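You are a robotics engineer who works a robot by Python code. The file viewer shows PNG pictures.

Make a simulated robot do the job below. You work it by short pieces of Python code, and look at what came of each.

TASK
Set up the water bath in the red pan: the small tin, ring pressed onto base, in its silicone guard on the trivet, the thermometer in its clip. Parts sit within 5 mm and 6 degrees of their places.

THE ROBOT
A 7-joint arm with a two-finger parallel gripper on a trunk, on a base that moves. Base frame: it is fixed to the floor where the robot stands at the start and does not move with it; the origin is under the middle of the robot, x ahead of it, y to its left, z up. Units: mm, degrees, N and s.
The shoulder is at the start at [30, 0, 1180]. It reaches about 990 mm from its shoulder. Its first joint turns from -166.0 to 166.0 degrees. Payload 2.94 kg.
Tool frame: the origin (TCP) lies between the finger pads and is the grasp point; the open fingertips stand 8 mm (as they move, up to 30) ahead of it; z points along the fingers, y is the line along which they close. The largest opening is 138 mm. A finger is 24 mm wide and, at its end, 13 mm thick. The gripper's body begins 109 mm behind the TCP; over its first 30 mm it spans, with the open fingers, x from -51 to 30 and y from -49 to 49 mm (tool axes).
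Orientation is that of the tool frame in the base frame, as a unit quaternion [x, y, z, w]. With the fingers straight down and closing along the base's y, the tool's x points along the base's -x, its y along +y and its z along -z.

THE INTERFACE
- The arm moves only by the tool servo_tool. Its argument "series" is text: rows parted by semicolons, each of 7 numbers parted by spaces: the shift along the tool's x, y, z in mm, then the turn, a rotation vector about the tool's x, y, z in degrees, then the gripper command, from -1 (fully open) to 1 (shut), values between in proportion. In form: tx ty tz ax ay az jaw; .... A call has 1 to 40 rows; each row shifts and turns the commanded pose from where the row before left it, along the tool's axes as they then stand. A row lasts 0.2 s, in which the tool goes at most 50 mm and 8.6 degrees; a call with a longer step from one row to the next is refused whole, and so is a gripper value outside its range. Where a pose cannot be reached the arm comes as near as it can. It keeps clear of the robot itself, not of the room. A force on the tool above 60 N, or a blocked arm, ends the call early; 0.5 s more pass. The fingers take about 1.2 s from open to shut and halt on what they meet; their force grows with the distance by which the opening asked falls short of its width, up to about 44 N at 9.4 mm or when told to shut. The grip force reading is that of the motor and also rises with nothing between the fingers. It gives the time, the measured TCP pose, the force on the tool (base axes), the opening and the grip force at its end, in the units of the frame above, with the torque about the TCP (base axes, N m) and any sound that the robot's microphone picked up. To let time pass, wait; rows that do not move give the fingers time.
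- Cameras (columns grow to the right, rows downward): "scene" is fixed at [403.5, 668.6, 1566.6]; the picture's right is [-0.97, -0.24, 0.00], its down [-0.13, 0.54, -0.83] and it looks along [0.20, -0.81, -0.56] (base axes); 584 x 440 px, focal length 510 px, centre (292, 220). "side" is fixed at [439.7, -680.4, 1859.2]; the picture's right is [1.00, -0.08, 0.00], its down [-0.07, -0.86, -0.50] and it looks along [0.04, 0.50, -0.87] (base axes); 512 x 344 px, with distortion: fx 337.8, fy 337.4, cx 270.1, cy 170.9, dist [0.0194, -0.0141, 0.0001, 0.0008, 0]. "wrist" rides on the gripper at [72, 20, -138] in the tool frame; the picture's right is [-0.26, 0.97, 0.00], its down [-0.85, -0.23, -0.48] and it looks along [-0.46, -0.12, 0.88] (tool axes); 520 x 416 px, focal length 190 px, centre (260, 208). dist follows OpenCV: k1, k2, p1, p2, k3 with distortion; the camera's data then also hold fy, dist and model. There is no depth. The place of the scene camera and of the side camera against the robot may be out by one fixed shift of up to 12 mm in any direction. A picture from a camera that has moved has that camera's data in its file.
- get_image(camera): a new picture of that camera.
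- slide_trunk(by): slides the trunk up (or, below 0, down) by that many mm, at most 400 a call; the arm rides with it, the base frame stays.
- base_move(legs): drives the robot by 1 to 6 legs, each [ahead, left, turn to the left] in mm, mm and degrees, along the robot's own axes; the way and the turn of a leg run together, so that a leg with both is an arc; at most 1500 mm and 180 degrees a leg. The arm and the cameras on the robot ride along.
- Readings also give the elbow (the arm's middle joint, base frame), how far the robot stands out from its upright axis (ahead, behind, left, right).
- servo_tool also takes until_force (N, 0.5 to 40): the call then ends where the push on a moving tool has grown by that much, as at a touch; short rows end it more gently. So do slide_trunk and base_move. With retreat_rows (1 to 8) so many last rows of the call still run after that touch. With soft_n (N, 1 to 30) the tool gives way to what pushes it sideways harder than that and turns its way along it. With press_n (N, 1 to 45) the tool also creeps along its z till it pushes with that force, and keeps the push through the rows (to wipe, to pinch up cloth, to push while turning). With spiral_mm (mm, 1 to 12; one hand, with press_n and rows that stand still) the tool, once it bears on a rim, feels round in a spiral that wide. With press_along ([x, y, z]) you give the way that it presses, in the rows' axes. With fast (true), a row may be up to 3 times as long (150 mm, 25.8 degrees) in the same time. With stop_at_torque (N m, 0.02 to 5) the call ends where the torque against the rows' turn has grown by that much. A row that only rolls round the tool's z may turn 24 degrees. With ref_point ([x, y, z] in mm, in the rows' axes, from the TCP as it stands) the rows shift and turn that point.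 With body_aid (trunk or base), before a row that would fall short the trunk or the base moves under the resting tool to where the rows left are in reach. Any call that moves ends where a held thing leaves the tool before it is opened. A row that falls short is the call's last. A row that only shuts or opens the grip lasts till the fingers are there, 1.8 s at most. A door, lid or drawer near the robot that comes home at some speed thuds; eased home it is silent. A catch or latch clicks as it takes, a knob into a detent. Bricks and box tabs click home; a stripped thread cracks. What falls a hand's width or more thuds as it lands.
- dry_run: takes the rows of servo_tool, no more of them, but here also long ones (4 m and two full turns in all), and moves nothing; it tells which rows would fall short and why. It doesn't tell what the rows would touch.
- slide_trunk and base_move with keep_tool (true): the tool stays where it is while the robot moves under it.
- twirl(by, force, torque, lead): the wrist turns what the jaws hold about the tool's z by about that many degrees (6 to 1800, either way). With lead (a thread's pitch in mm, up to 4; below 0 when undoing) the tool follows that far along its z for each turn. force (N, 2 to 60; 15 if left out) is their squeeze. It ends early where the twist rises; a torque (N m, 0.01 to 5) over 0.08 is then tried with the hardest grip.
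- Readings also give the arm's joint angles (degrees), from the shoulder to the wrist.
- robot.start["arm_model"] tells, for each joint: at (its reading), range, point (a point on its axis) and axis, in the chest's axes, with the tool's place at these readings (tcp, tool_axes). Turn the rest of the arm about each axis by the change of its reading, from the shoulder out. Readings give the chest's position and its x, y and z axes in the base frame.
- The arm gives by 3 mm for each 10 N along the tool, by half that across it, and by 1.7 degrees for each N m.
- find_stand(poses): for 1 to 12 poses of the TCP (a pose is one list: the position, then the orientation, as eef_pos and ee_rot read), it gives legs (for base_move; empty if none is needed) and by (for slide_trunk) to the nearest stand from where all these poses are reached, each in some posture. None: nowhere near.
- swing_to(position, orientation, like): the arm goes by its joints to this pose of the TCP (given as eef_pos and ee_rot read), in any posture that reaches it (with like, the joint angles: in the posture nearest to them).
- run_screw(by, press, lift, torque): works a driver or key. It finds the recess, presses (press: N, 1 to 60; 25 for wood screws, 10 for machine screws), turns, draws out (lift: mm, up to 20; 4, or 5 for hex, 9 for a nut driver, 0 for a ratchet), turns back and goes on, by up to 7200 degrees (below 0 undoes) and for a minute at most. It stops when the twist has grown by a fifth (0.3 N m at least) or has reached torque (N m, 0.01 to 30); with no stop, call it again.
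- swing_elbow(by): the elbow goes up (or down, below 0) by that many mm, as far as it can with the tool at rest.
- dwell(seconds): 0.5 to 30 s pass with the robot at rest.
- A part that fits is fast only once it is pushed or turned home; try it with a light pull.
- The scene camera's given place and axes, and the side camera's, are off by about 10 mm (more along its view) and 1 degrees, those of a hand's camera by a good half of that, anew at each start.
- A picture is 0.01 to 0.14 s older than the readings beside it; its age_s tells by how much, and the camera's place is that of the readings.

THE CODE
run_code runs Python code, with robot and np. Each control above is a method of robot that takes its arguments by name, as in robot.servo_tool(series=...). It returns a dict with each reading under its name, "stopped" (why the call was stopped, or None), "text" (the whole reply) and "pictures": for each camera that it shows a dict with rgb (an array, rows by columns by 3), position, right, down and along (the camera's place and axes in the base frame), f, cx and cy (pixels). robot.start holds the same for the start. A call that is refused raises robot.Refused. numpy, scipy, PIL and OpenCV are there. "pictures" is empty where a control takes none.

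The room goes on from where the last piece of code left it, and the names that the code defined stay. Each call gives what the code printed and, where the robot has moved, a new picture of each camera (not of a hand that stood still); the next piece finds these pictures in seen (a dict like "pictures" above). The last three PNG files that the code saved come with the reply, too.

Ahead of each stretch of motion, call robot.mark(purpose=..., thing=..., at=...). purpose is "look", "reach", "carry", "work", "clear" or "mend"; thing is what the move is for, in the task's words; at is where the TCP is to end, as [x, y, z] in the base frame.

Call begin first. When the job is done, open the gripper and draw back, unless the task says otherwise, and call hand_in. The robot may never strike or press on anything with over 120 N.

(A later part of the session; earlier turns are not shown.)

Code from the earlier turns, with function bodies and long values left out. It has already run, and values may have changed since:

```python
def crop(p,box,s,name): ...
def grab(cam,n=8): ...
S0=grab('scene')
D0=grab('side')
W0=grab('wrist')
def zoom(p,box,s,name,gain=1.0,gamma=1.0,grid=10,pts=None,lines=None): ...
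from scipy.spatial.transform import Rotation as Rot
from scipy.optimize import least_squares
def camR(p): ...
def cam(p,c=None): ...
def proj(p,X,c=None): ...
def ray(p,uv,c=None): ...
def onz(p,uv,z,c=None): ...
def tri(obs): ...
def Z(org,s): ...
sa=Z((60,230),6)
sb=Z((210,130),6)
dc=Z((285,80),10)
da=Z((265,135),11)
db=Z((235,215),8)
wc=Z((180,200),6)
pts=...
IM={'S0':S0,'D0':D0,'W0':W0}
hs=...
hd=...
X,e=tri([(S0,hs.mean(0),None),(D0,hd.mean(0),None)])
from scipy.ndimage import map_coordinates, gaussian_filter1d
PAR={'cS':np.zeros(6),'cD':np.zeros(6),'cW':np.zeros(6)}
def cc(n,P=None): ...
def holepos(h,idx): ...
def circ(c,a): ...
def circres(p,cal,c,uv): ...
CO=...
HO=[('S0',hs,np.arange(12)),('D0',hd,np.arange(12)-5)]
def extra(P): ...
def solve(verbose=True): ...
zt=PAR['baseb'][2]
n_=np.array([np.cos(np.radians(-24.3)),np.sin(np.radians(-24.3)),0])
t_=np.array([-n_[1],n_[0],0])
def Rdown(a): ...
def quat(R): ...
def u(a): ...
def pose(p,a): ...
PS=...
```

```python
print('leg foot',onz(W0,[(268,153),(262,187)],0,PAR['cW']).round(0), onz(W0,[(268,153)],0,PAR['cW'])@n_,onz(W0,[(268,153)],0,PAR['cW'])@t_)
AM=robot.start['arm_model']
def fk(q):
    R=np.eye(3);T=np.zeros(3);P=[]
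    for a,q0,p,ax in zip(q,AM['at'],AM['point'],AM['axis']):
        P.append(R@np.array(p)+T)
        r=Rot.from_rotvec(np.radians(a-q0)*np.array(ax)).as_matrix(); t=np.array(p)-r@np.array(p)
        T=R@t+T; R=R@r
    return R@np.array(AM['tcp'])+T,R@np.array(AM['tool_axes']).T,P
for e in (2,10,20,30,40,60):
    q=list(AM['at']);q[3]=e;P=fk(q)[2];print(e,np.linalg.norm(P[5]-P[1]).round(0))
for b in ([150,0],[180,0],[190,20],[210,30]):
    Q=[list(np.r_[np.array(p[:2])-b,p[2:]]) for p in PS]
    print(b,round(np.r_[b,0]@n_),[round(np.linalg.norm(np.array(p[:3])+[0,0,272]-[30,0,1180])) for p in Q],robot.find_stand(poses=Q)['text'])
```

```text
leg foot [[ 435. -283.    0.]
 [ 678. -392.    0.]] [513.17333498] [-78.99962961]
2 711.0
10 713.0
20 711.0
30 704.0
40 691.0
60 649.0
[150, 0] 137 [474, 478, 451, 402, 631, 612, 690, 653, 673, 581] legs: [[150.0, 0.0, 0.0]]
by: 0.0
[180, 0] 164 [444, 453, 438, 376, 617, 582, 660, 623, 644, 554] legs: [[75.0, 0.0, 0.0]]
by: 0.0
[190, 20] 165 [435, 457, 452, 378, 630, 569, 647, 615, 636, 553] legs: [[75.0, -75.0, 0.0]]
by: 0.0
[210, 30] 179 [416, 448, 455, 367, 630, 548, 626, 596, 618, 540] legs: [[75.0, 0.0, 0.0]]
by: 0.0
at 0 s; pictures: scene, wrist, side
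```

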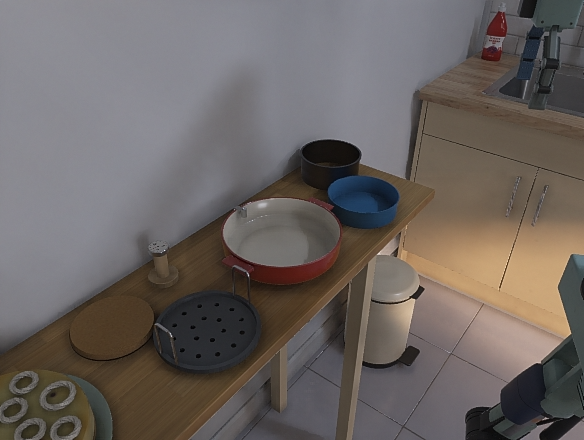

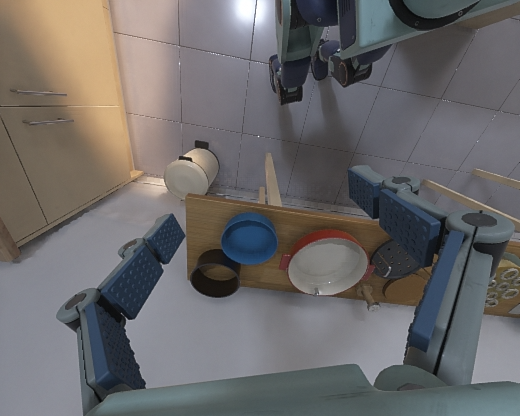

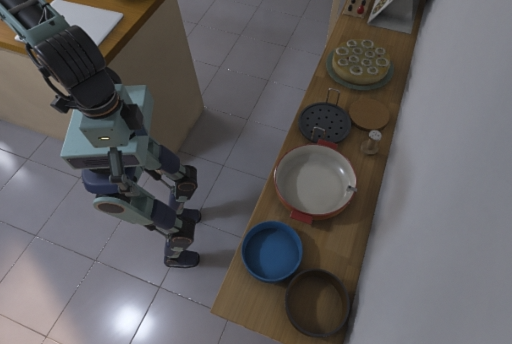

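```python
ST={'r':robot.start}
def cur():
    r=ST['r']; return np.array(r['eef_pos'],float),Rot.from_quat(r['ee_rot']).as_matrix()
def rows_from(path,p0,R0):
    out=[]
    for p,R,g in path:
        d=R0.T@(np.array(p)-p0); w=np.degrees(Rot.from_matrix(R0.T@R).as_rotvec())
        out.append(' '.join('%.3f'%x for x in np.r_[d,w,g])); p0,R0=np.array(p,float),R
    return '; '.join(out)
p0,R0=cur()
for b in ([180,10],[205,30]):
    print(b)
    for i,p in enumerate(PS):
        q=np.r_[np.array(p[:2])-b,p[2:]]
        r=robot.dry_run(series=rows_from([(q[:3],Rot.from_quat(q[3:]).as_matrix(),-1)],p0,R0))
        print(i,robot.find_stand(poses=[list(q)])['text'].replace('\n',' '),'|',r['text'][:250].replace('\n',' '))
```

```text
[180, 10]
0 legs: [] by: 0.0 | every row is in reach
1 legs: [] by: 0.0 | every row is in reach
2 legs: [] by: 0.0 | every row is in reach
3 legs: [] by: 0.0 | every row is in reach
4 legs: [[0.0, -75.0, 0.0]] by: 0.0 | every row is in reach
5 legs: [[75.0, 0.0, 0.0]] by: 0.0 | every row is in reach
6 legs: [[150.0, 0.0, 0.0]] by: 0.0 | every row is in reach
7 legs: [[75.0, 0.0, 0.0]] by: 0.0 | every row is in reach
8 legs: [[75.0, 0.0, 0.0]] by: 0.0 | every row is in reach
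9 legs: [] by: 0.0 | every row is in reach
[205, 30]
0 legs: [] by: 0.0 | every row is in reach
1 legs: [] by: 0.0 | every row is in reach
2 legs: [] by: 0.0 | every row is in reach
3 legs: [] by: 0.0 | every row is in reach
4 legs: [[0.0, -75.0, 0.0]] by: 0.0 | every row is in reach
5 legs: [] by: 0.0 | every row is in reach
6 legs: [[75.0, 0.0, 0.0]] by: 0.0 | every row is in reach
7 legs: [[75.0, 0.0, 0.0]] by: 0.0 | every row is in reach
8 legs: [[75.0, 0.0, 0.0]] by: 0.0 | every row is in reach
9 legs: [] by: 0.0 | every row is in reach
at 0 s; pictures: scene, wrist, side
```

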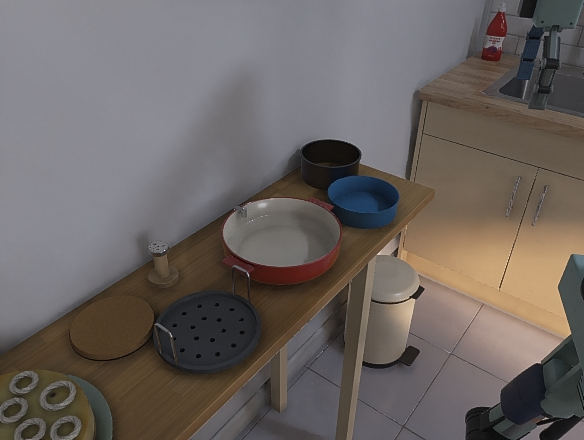

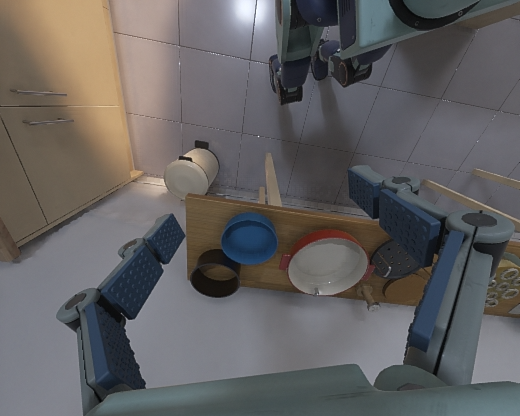

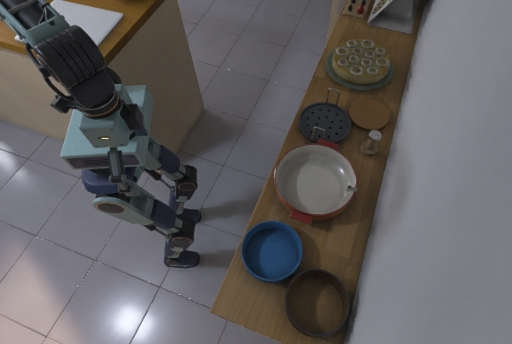

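```python
def show(r):
    ST['r']=r
    print({k:r[k] for k in ('stopped','t','eef_pos','ee_rot','ft_force','ft_torque','finger_gap','finger_force','joint angles') if k in r})
    known=('t:','eef_pos','ee_rot','ft_','finger_','joint angles','elbow','trunk travel','robot x','stands out','chest ')
    for l in r['text'].split('\n'):
        if not l.startswith(known): print('  >>',l)
    return r
robot.mark(purpose='reach',thing='trivet',at=[381,-264,1251])
r=show(robot.base_move(legs=[[185,15,0]])); print(r['text'])
W1=grab('wrist');IM['W1']=W1
zoom(W1,(130,110,470,300),4,'a.png',gain=1.4)
```

```text
{'stopped': None, 't': 2.7, 'eef_pos': [383.7, -265.1, 1251.4], 'ee_rot': [0.001, 1.0, -0.001, 0.0], 'ft_force': [-0.3, 0.8, -0.2], 'ft_torque': [0.01, 0.0, 0.02], 'finger_gap': 137.7, 'finger_force': 0.1, 'joint angles': [-1.1, -16.5, -48.2, 108.0, -12.3, 83.2, -44.5]}
t: 2.7
eef_pos: [383.7, -265.1, 1251.4]
ee_rot: [0.001, 1.0, -0.001, 0.0]
ft_force: [-0.3, 0.8, -0.2]
ft_torque: [0.01, 0.0, 0.02]
finger_gap: 137.7
finger_force: 0.1
joint angles: [-1.1, -16.5, -48.2, 108.0, -12.3, 83.2, -44.5]
elbow: [138.0, -12.6, 1531.8]
trunk travel left (down, up): [-400.0, 53.0]
robot x, y, heading: [188.5, 11.8, -0.1]
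stands out: [283.0, 283.0, 283.0, 371.0]
chest position: [188.0, 14.2, 1180.2]
chest axes: [[1.0, -0.0017, -0.0002], [0.0017, 1.0, 0.0], [0.0002, 0.0, 1.0]]
at 3 s; pictures: scene, wrist, side, a.png
```

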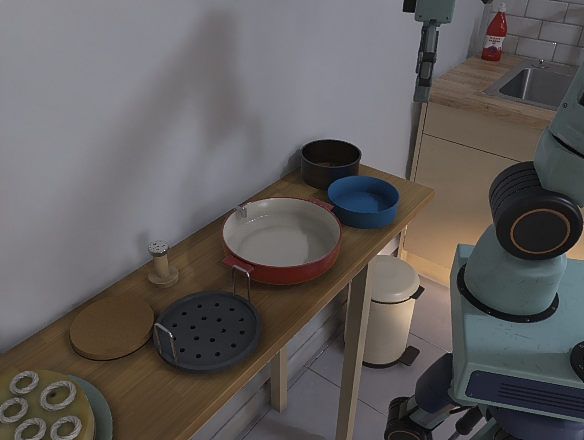

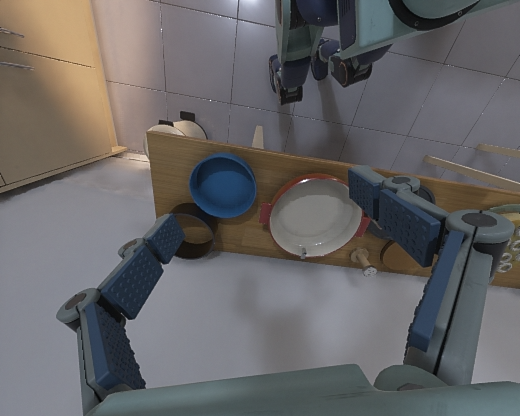

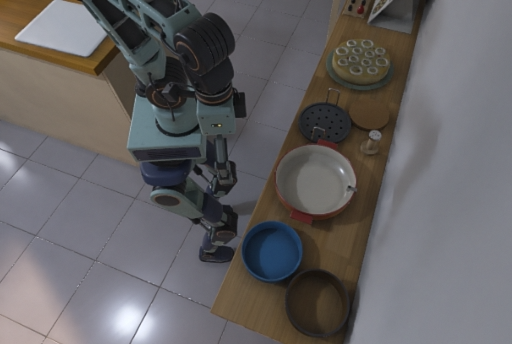

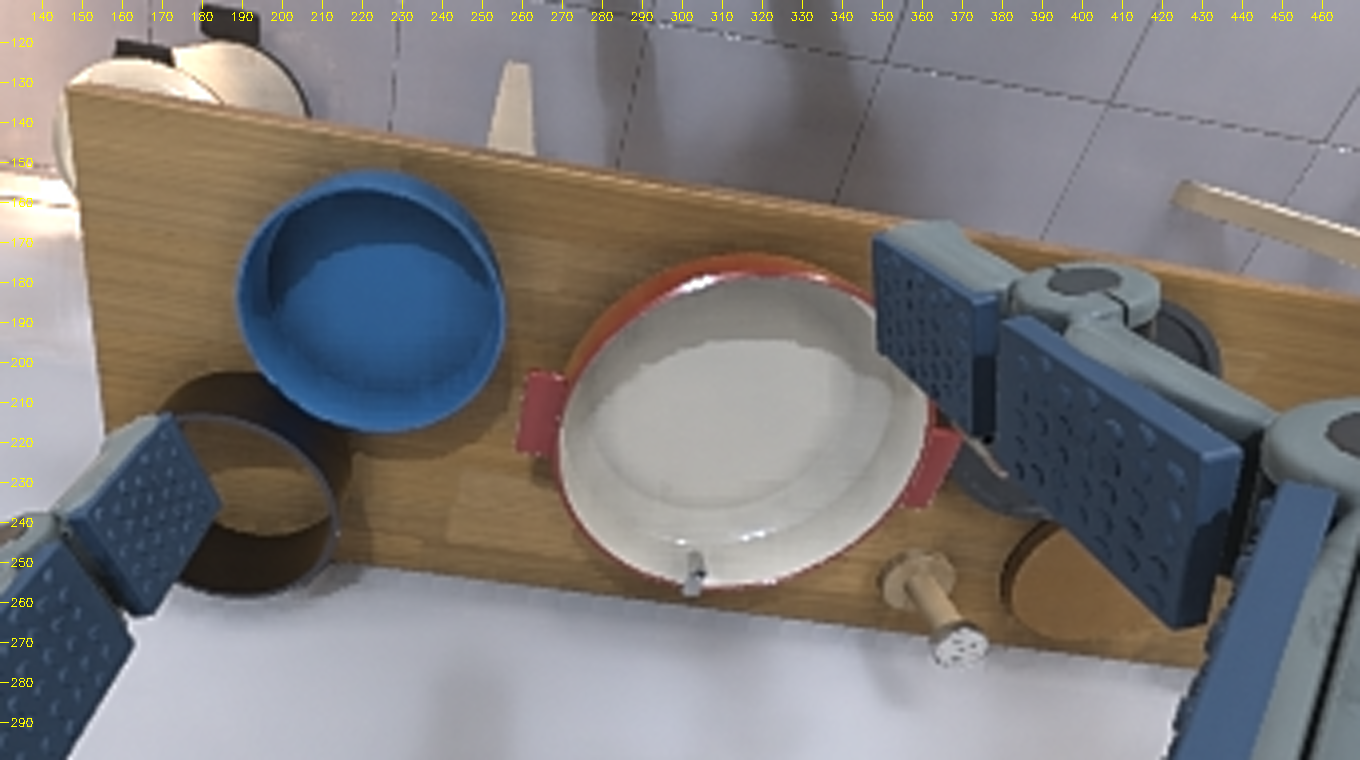

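```python
w1=Z((130,110),4)
PAR['jW0']=np.zeros(6);PAR['jW1']=np.zeros(6)
for k,q in (('dial',(961,647)),('clip',(698,572)),('pa',(927,508)),('pb',(963,431)),('pc',(515,451)),('pd',(529,369))): pts[k].append(('W1',w1(q)))
def edges(n,c,angs,w=2.0,sign=0,vec=None,minc=6):
    """subpixel edge near the projected circle; sign>0: (vec . colour) grows outward"""
    p=IM[n];cal=cc(n);angs=np.array(angs,float)
    q=proj(p,circ(c,angs),cal); t=proj(p,circ(c,angs+.5),cal)-q; t/=np.linalg.norm(t,axis=1)[:,None]
    nn=np.c_[t[:,1],-t[:,0]]; o=proj(p,circ(np.array(c)+[0,0,0,1],angs),cal)-q; nn*=np.sign((nn*o).sum(1))[:,None]
    s=np.arange(-w-1,w+1.01,.1);out=[];H,W=p['f32'].shape[:2]
    for qi,ni,ti in zip(q,nn,t):
        if not(3<qi[0]<W-4 and 3<qi[1]<H-4): continue
        pr=0
        for k in(-1,0,1):
            xy=qi+np.outer(s,ni)+k*ti*.8
            pr=pr+np.array([map_coordinates(p['f32'][...,ch],[xy[:,1],xy[:,0]],order=1) for ch in range(3)]).T/3
        g=gaussian_filter1d(pr,5,axis=0,order=1)*10
        m=np.linalg.norm(g,axis=1) if sign==0 else sign*g@(np.ones(3)/1.73 if vec is None else np.array(vec)/np.linalg.norm(vec))
        m=m[10:-10];i=np.argmax(m)
        if 0<i<len(m)-1 and m[i]>minc: out.append(qi+s[10+i]*ni)
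    return np.array(out)
CO['panin'].append(('W1',edges('W1',PAR['panin'],np.r_[-170:-35:6,-10:60:6],2.5,-1,(0,1,1))))
CO['guard'].append(('W1',edges('W1',PAR['guard'],np.r_[-130:100:6],2.5,-1,(-1,0,1))))
CO['ring'].append(('W1',w1((200,412),(270,428),(320,472),(341,530),(305,582),(245,598),(190,590))))
solve()
def over(n,box,s,name,keys=None,extra_l=[],**kw):
    L=[(proj(IM[n],circ(PAR[k],np.arange(0,360,3)),cc(n)),(255,0,255)) for k in (keys if keys is not None else CO)]
    L+=[(proj(IM[n],X,cc(n)),(0,255,255)) for X in extra_l]
    E=[uv for k in (keys if keys is not None else CO) for m,uv in CO.get(k,[]) if m==n]
    if E: L.append((np.vstack(E),(0,255,0)))
    zoom(IM[n],box,s,name,lines=L,**kw)
over('W1',(130,110,470,300),4,'a.png',gain=1.4)
```

```text
rms 0.5644270115014915
cS [ -3.3  -17.6   -1.24  -1.     0.96  -0.11] +- [5.3 5.3 6.1 0.2 0.2 0.2]
cD [ 1.97 -6.26  4.68  0.63 -0.32 -0.24] +- [5.3 5.2 5.4 0.3 0.3 0.3]
cW [-0.43 -2.4   2.93  0.12 -0.26  0.24] +- [3.2 3.3 4.4 0.2 0.2 0.2]
dial [827.1 -42.5 972.6] +- [4.8 4.3 5.4]
clip [ 710.1  -222.57  963.55] +- [4.5 4.  5.4]
h1a [664.2 -15.8 978.8] +- [4.3 4.1 5.3]
h1b [635.2  -3.  978.8] +- [4.2 4.1 5.3]
h2a [740.5 149.7 978.7] +- [4.7 4.6 5.3]
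h2b [710.6 162.7 978.8] +- [4.6 4.5 5.3]
pa [704.9 -55.5 950.4] +- [4.4 4.1 5.3]
pb [646.6 -30.3 950.4] +- [4.4 4.1 5.3]
pc [ 580.8 -325.   950.4] +- [4.1 3.9 5.3]
pd [ 524.1 -299.   950.4] +- [4.  3.8 5.3]
holes [688.3  73.5 901.5  61.6 -54.7] +- [4.4 4.2 5.6 0.4 0.3]
panin [ 614.  -177.4  957.7  121.6] +- [4.  3.7 5.2 0.7]
guard [ 465.9 -387.2  940.4   85.1] +- [3.9 3.8 5.3 0.5]
ring [ 568.2 -532.3  962.3   80.5] +- [4.2 4.2 5.3 0.5]
crust [856.73 104.38 904.57  72.28] +- [5.  4.6 5.6 0.5]
ringb [ 568.1 -532.3  895.7   77.6] +- [4.2 4.2 5.6 1.3]
guardb [ 465.9 -387.2  895.6   81.7] +- [3.9 3.8 5.6 1. ]
baseb [856.8 104.4 895.6  75.3] +- [5.  4.6 5.6 1. ]
jW0 [-0.22  0.04 -0.05 -0.03 -0.05  0.03] +- [0.4 0.4 0.4 0.1 0.1 0.1]
jW1 [ 0.21 -0.07  0.07  0.03  0.04 -0.02] +- [0.4 0.4 0.4 0.1 0.1 0.1]
at 3 s; pictures: a.png
```

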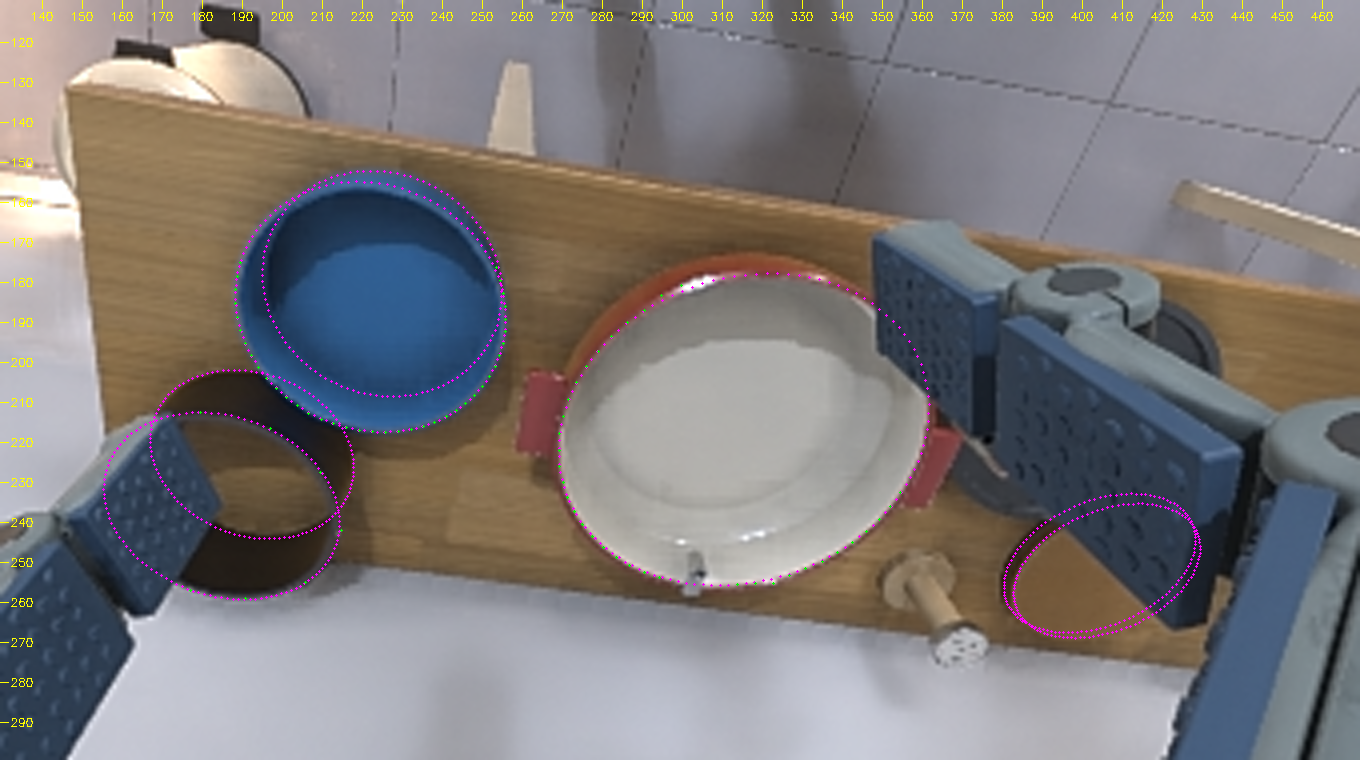

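```python
from scipy.spatial.transform import Slerp
def G(w): return float(np.clip(1-2*w/138,-1,1))
CMD={'g':-1.0}
def plan(wps,R1=None,g1=None,v=42,acc=14,blend=40,rot=(0,1),grip=(0,1),wmax=7.5,start=None,vend=None):
    p0,R0=start or cur(); R1=R0 if R1 is None else R1; g0=CMD['g']; g1=g0 if g1 is None else g1
    W=[p0]+[np.array(w,float) for w in wps]; D=[W[0]]
    for i in range(1,len(W)-1):
        a,b,c=W[i-1:i+2]; bl=blend[i-1] if np.ndim(blend) else blend
        la,lc=np.linalg.norm(b-a),np.linalg.norm(c-b)
        A=b+(a-b)/la*min(bl,la*(.5 if i>1 else .9)); C=b+(c-b)/lc*min(bl,lc*(.5 if i<len(W)-2 else .9))
        D+=[(1-s)**2*A+2*s*(1-s)*b+s*s*C for s in np.linspace(0,1,15)]
    D=np.array(D+[W[-1]]); S=np.r_[0,np.cumsum(np.linalg.norm(np.diff(D,axis=0),axis=1))]; L=max(S[-1],1e-6)
    ang=np.degrees(Rot.from_matrix(R0.T@R1).magnitude())
    if ang>1: v=min(v,wmax*L*(rot[1]-rot[0])/ang)
    ss=np.linspace(0,L,600); vv=np.minimum(v,np.sqrt(2*acc*np.minimum(ss,L-ss))+min(v,acc)*.15)
    T=np.r_[0,np.cumsum(np.diff(ss)/((vv[1:]+vv[:-1])/2))]; n=max(1,int(np.ceil(T[-1])))
    sk=np.interp(np.linspace(0,T[-1],n+1)[1:],T,ss); sl=Slerp([0,1],Rot.from_matrix([R0,R1]))
    f=lambda s,r:float(np.clip((s/L-r[0])/(r[1]-r[0]),0,1))
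    return [(np.array([np.interp(s,S,D[:,k]) for k in range(3)]),sl(f(s,rot)).as_matrix(),g0+(g1-g0)*f(s,grip)) for s in sk]
def run(path,start=None,check=True,**kw):
    p0,R0=start or cur(); ser=rows_from(path,p0,R0)
    if check:
        t=robot.dry_run(series=ser)['text']
        if 'every row is in reach' not in t: print('DRY:',t); return None
    r=show(robot.servo_tool(series=ser,**kw)); CMD.update(p=path[-1][0],R=path[-1][1],g=path[-1][2])
    p,R=cur(); print('  rows',len(path),'err',(p-path[-1][0]).round(1),np.degrees(Rot.from_matrix(R@path[-1][1].T).as_rotvec()).round(2)); return r
hm=(PAR['h1a']+PAR['h1b'])/2
tgt=np.r_[hm[:2],1050]-13*u(-24.6)
robot.mark(purpose='reach',thing='trivet',at=[round(tgt[0]),round(tgt[1]),986])
run(plan([tgt+[0,0,45],tgt],Rdown(65.4),G(30),rot=(0,.8),grip=(0,.7)))
W2=grab('wrist');IM['W2']=W2;S2=grab('scene');IM['S2']=S2;D2=grab('side');IM['D2']=D2
over('W2',(0,0,520,416),2.6,'a.png',gain=1.4,grid=20)
zoom(S2,(190,130,310,310),6,'b.png',gain=1.5,pts=proj(S2,[cur()[0],cur()[0]-[0,0,30]],PAR['cS']))
zoom(D2,(280,50,380,160),9,'c.png',gain=1.5,pts=proj(D2,[cur()[0],cur()[0]-[0,0,30]],PAR['cD']))
```

```text
{'stopped': None, 't': 5.8, 'eef_pos': [640.0, -3.1, 1052.2], 'ee_rot': [0.212, 0.977, 0.0, -0.001], 'ft_force': [0.1, -0.4, -0.5], 'ft_torque': [-0.05, 0.02, 0.02], 'finger_gap': 30.6, 'finger_force': 0.2, 'joint angles': [-13.5, 16.1, -18.2, 113.5, 6.4, 51.4, 16.3]}
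  >> joints allow a turn about the tool's z of: [200.0, -200.0]
  rows 13 err [2.1 0.9 2.2] [0.02 0.11 0.11]
at 6 s; pictures: scene, wrist, side, a.png, b.png, c.png
```

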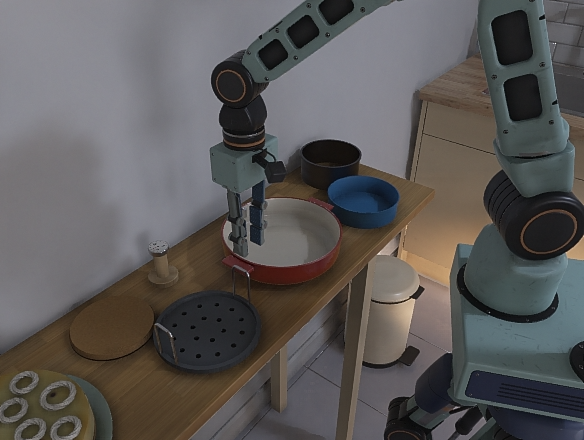

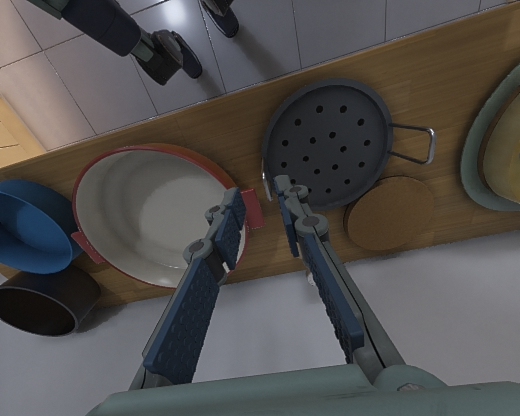

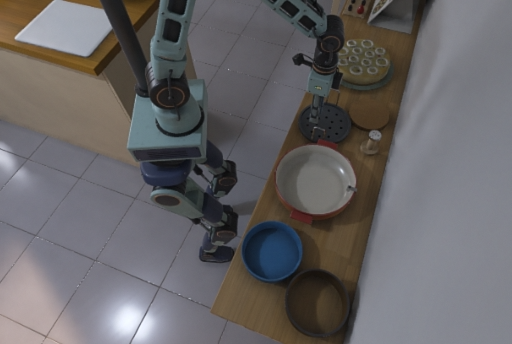

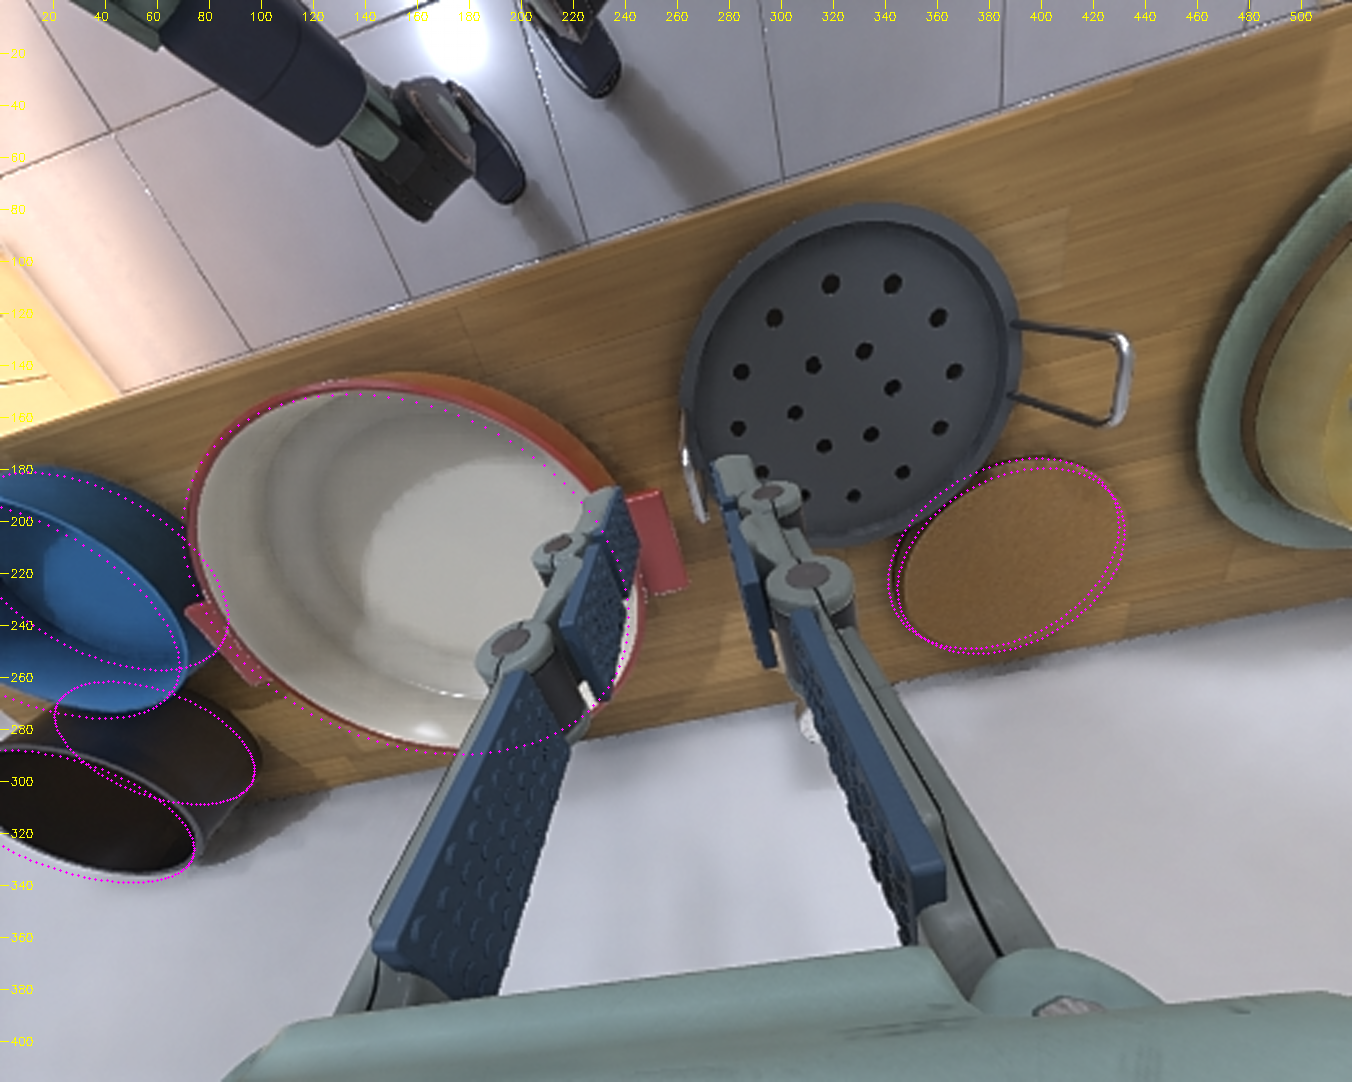

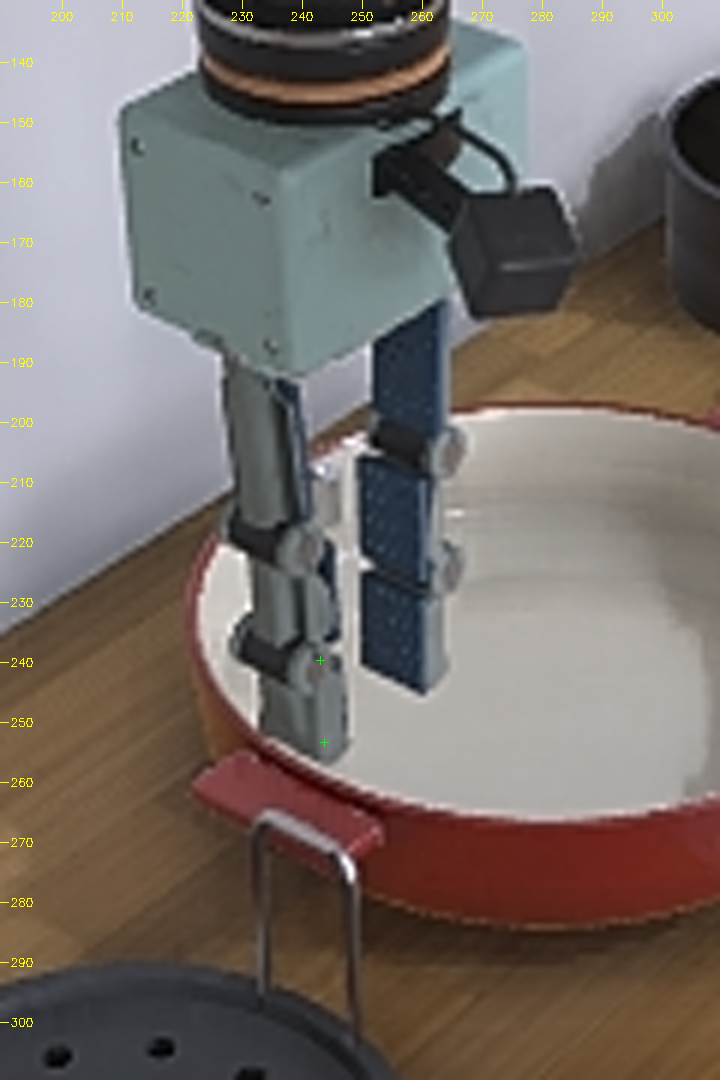

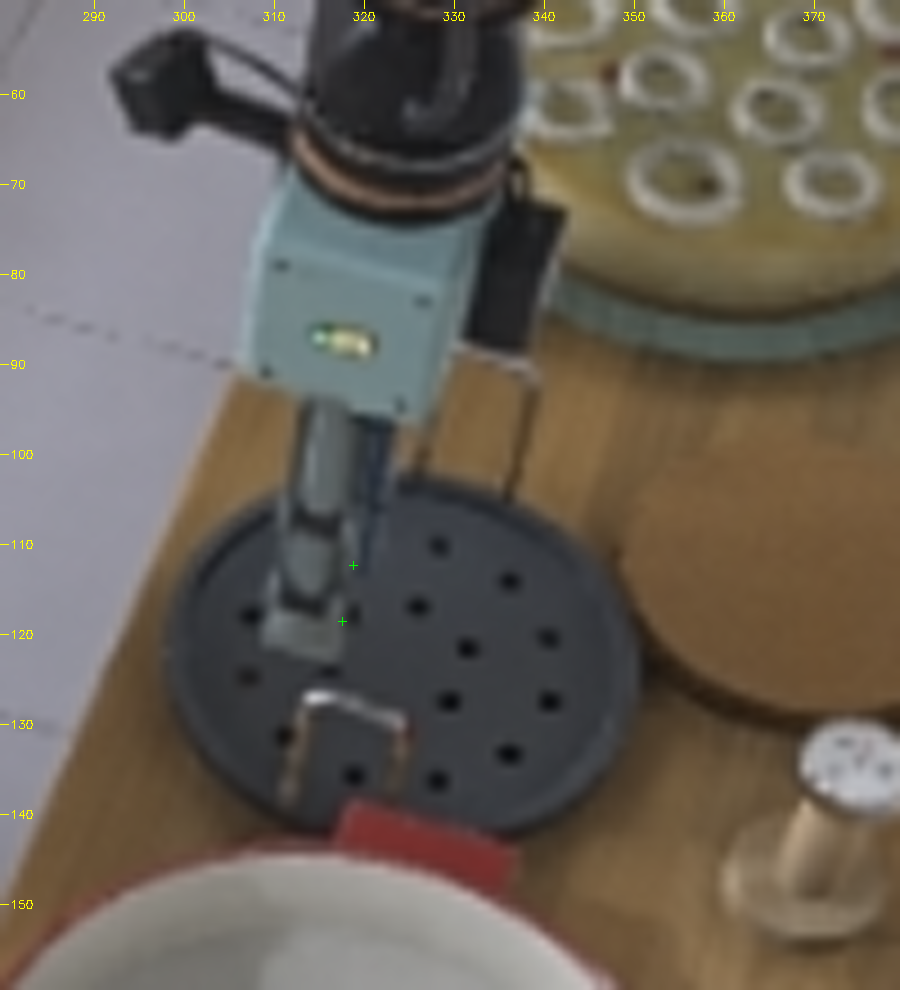

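```python
print(W2['position'],W2['right'],W2['down'],W2['along'])
r=robot.get_image(camera='wrist');print(r.keys(),r['text'])
p,R=cur();print(R.T@(W2['position']-p),R.T@camR(W2))
print(Rot.from_quat(robot.start['ee_rot']).as_matrix().T@(W0['position']-robot.start['eef_pos']))
zoom(W2,(195,150,335,285),9,'a.png',gain=1.9)
zoom(W0,(95,200,205,330),9,'b.png',gain=1.7)
zoom(W1,(335,155,455,275),9,'c.png',gain=1.9)
```

```text
[ 580.9   45.5 1191.5] [0.6377 0.7704 0.0005] [ 0.6779 -0.5615  0.4745] [ 0.3658 -0.3022 -0.8802]
dict_keys(['stopped', 'text', 'taken', 'pictures']) taken
[  74.20008865   19.67510871 -139.16356183] [[-0.26103391 -0.84873911 -0.45989479]
 [ 0.96532856 -0.23021596 -0.12305032]
 [-0.0014375  -0.47606988  0.87940628]]
[  71.2          20.62095848 -139.54152096]
at 6 s; pictures: a.png, b.png, c.png
```

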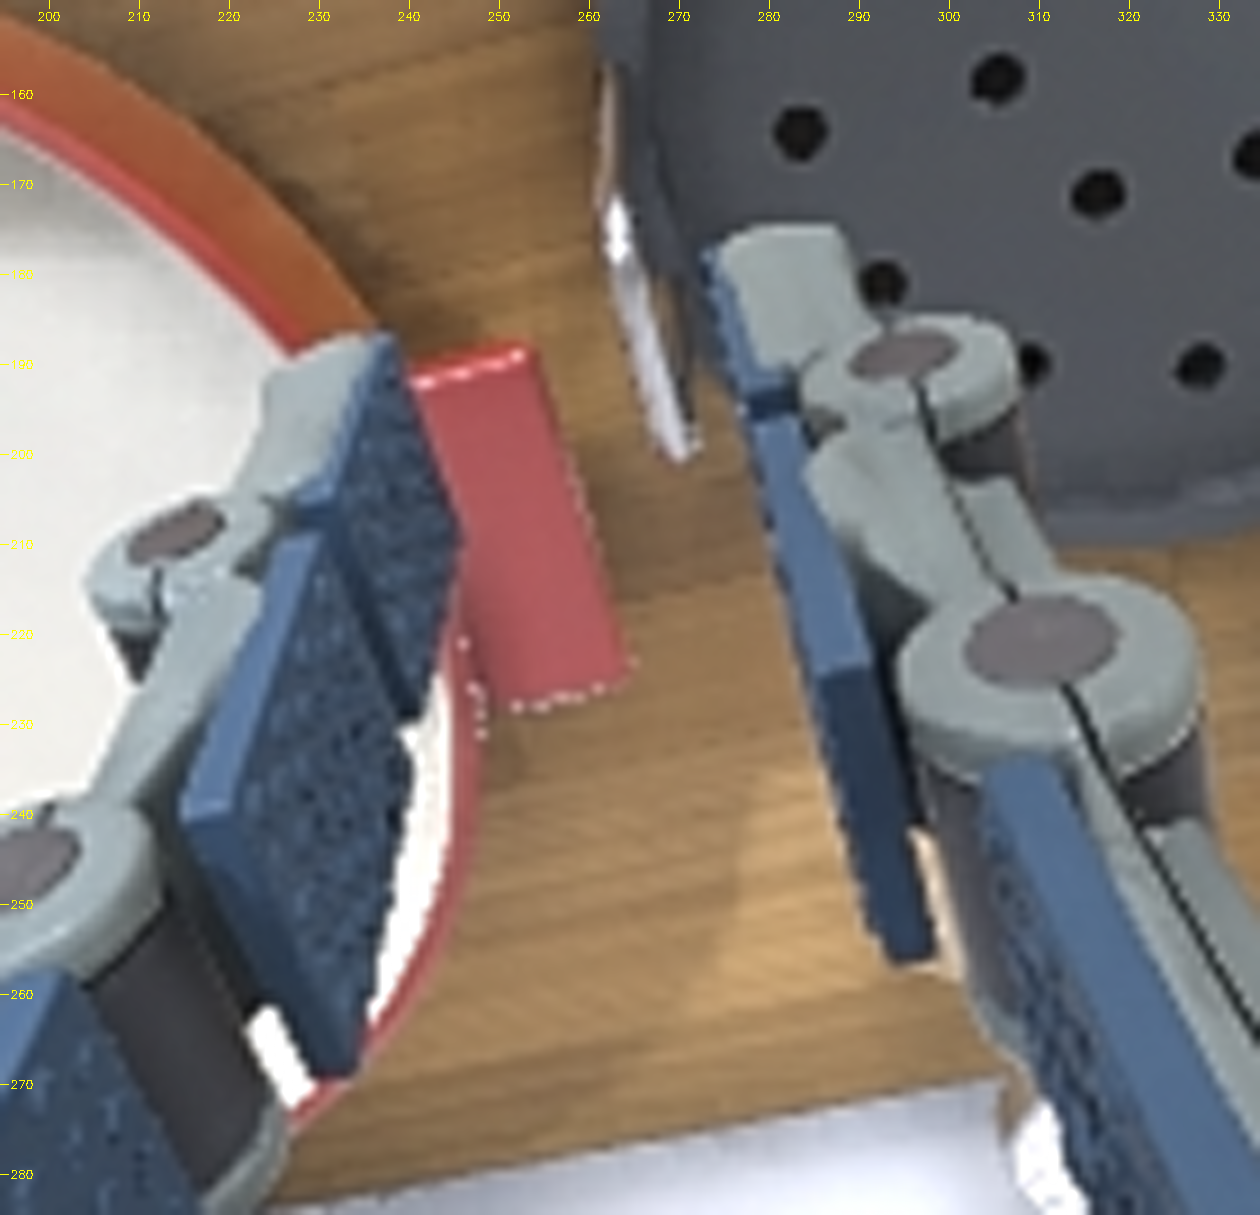

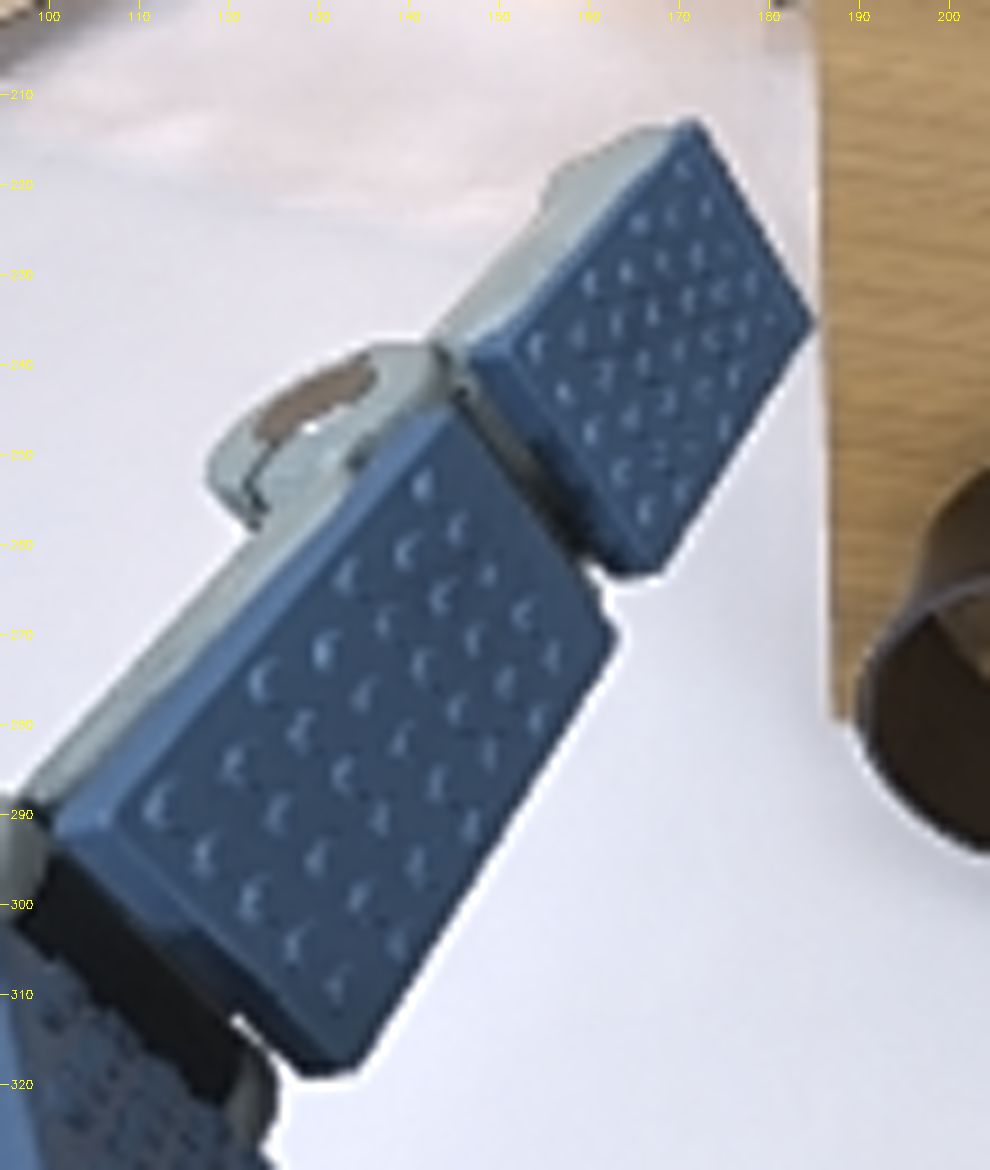

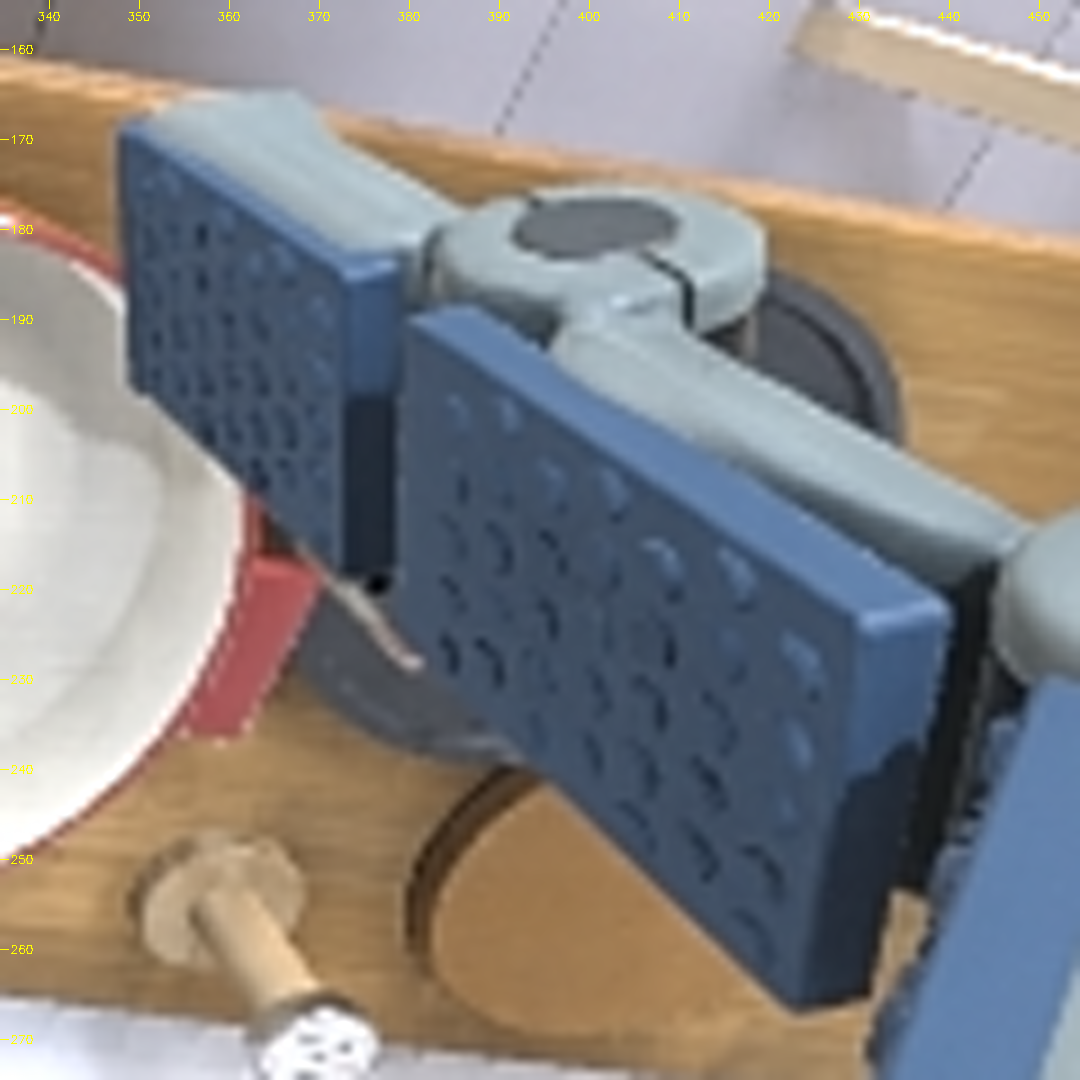

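```python
for i in range(3):
    q=robot.get_image(camera='wrist')['pictures']['wrist'];print(q['position'],q['along'])
print(seen['wrist']['position'], W1['position'])
Mt=Rot.from_quat([0,1,0,0]).as_matrix().T@camR(W0)
print(Mt)
# nominal tool-frame camera: right has no z part, looks at the tool axis
az=np.arctan2(.2605,.9655); 
def toolcam(el=np.arcsin(.4775),az=az):
    rt=np.array([-np.sin(az),np.cos(az),0]); al=np.array([-np.cos(az)*np.sin(el),-np.sin(az)*np.sin(el),np.cos(el)])
    return dict(position=np.array([72.3,19.6,-138.]),right=rt,down=np.cross(al,rt),along=al,f=189.7,cx=260.,cy=208.)
TC=toolcam();print(TC)
fa=Z((195,150),9);fb=Z((95,200),9);fc=Z((335,155),9)
# (state, side, xsign, level, uv)
FO=[(0,-1,1,0,fb((697,117))),(0,-1,-1,0,fb((818,323))),(0,-1,1,1,fb((508,352))),(0,-1,-1,1,fb((661,575))),(0,-1,-1,2,fb((621,634))),(0,-1,1,3,fb((105,832))),(0,-1,-1,3,fb((356,1074))),
(0,1,1,0,fc((117,124))),(0,1,-1,0,fc((129,386))),(0,1,1,1,fc((343,268))),(0,1,-1,1,fc((340,576))),(0,1,1,2,fc((407,318))),(0,1,1,3,fc((862,626))),(0,1,-1,3,fc((797,1015))),
(1,-1,1,0,fa((393,333))),(1,-1,-1,0,fa((463,533))),(1,-1,1,1,fa((331,500))),(1,-1,-1,1,fa((422,718))),(1,-1,1,3,fa((229,806))),(1,-1,-1,3,fa((353,1075))),
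(1,1,1,0,fa((699,250))),(1,1,1,1,fa((748,392))),(1,1,1,3,fa((816,676))),(1,1,-1,3,fa((888,965)))]
def fpos(F,s,side,xs,lv):
    gap=(137.7,30.6)[s]; zt_=(F[0],F[1])[s]; d=(0,F[3],F[4],F[5])[lv]
    return np.array([xs*F[2],side*(gap/2+F[6]+(F[7] if lv>1 else 0)+F[8]*d/60),zt_-d])
def fres(c,F): return np.r_[np.concatenate([(proj(TC,fpos(F,*o[:4]),c)-o[4]).ravel() for o in FO])/.5,(F[0]-8)/.6,(F[2]-12)/1,F[6]/.5,F[7]/2,F[8]/2]
s=least_squares(lambda x:np.r_[fres(x[:6],x[6:]),x[:6]/[5,5,6,.6,.6,.6]],np.r_[np.zeros(6),8,29,12,26,29,60,0,0,0])
print(s.x.round(2),np.sqrt(np.diag(np.linalg.inv(s.jac.T@s.jac))).round(2),np.sqrt(np.mean(s.fun**2)));print(s.fun.round(1))
```

```text
[ 580.9   45.5 1191.5] [ 0.3658 -0.3022 -0.8802]
[ 580.9   45.5 1191.5] [ 0.3658 -0.3022 -0.8802]
[ 580.9   45.5 1191.5] [ 0.3658 -0.3022 -0.8802]
[ 580.9   45.5 1191.5] [ 312.1 -245.2 1390.5]
[[-0.26091219 -0.84805514 -0.46122371]
 [ 0.96536244 -0.22898868 -0.1250582 ]
 [ 0.00044124 -0.47787726  0.87842651]]
{'position': array([  72.3,   19.6, -138. ]), 'right': array([-0.26049342,  0.96547562,  0.        ]), 'down': array([-0.84829753, -0.22887779, -0.4775    ]), 'along': array([-0.46101461, -0.12438561,  0.87863175]), 'f': 189.7, 'cx': 260.0, 'cy': 208.0}
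[ 1.76 -2.3  14.08 -0.15 -0.39  0.38  7.86 29.16 11.52 32.54 39.32 72.46  0.33 -0.29  2.12] [0.38 0.62 0.78 0.2  0.15 0.07 0.6  0.65 0.08 0.45 0.5  0.54 0.23 0.31 0.36] 0.7523294455947781
[ 0.7  1.2 -0.6 -0.3 -0.4 -0.3 -0.1 -0.3  0.5  1.2  0.2 -1.5 -0.   0.3 -0.5  0.2  0.1 -1.8  0.   1.7  0.3  0.3 -1.1  0.3  1.1  0.4 -0.2 -0.5 -0.9  0.1 -0.5
  0.2  0.5 -1.7  0.3  0.5 -0.3  0.4  0.5  0.2  0.8  0.2 -1.5 -0.4 -0.2 -0.4  0.6  0.5 -0.2 -0.5  0.7 -0.1  1.1  0.4 -0.5  2.3 -0.3 -0.6  0.6]
at 6 s; pictures: none, as the robot has not moved
```

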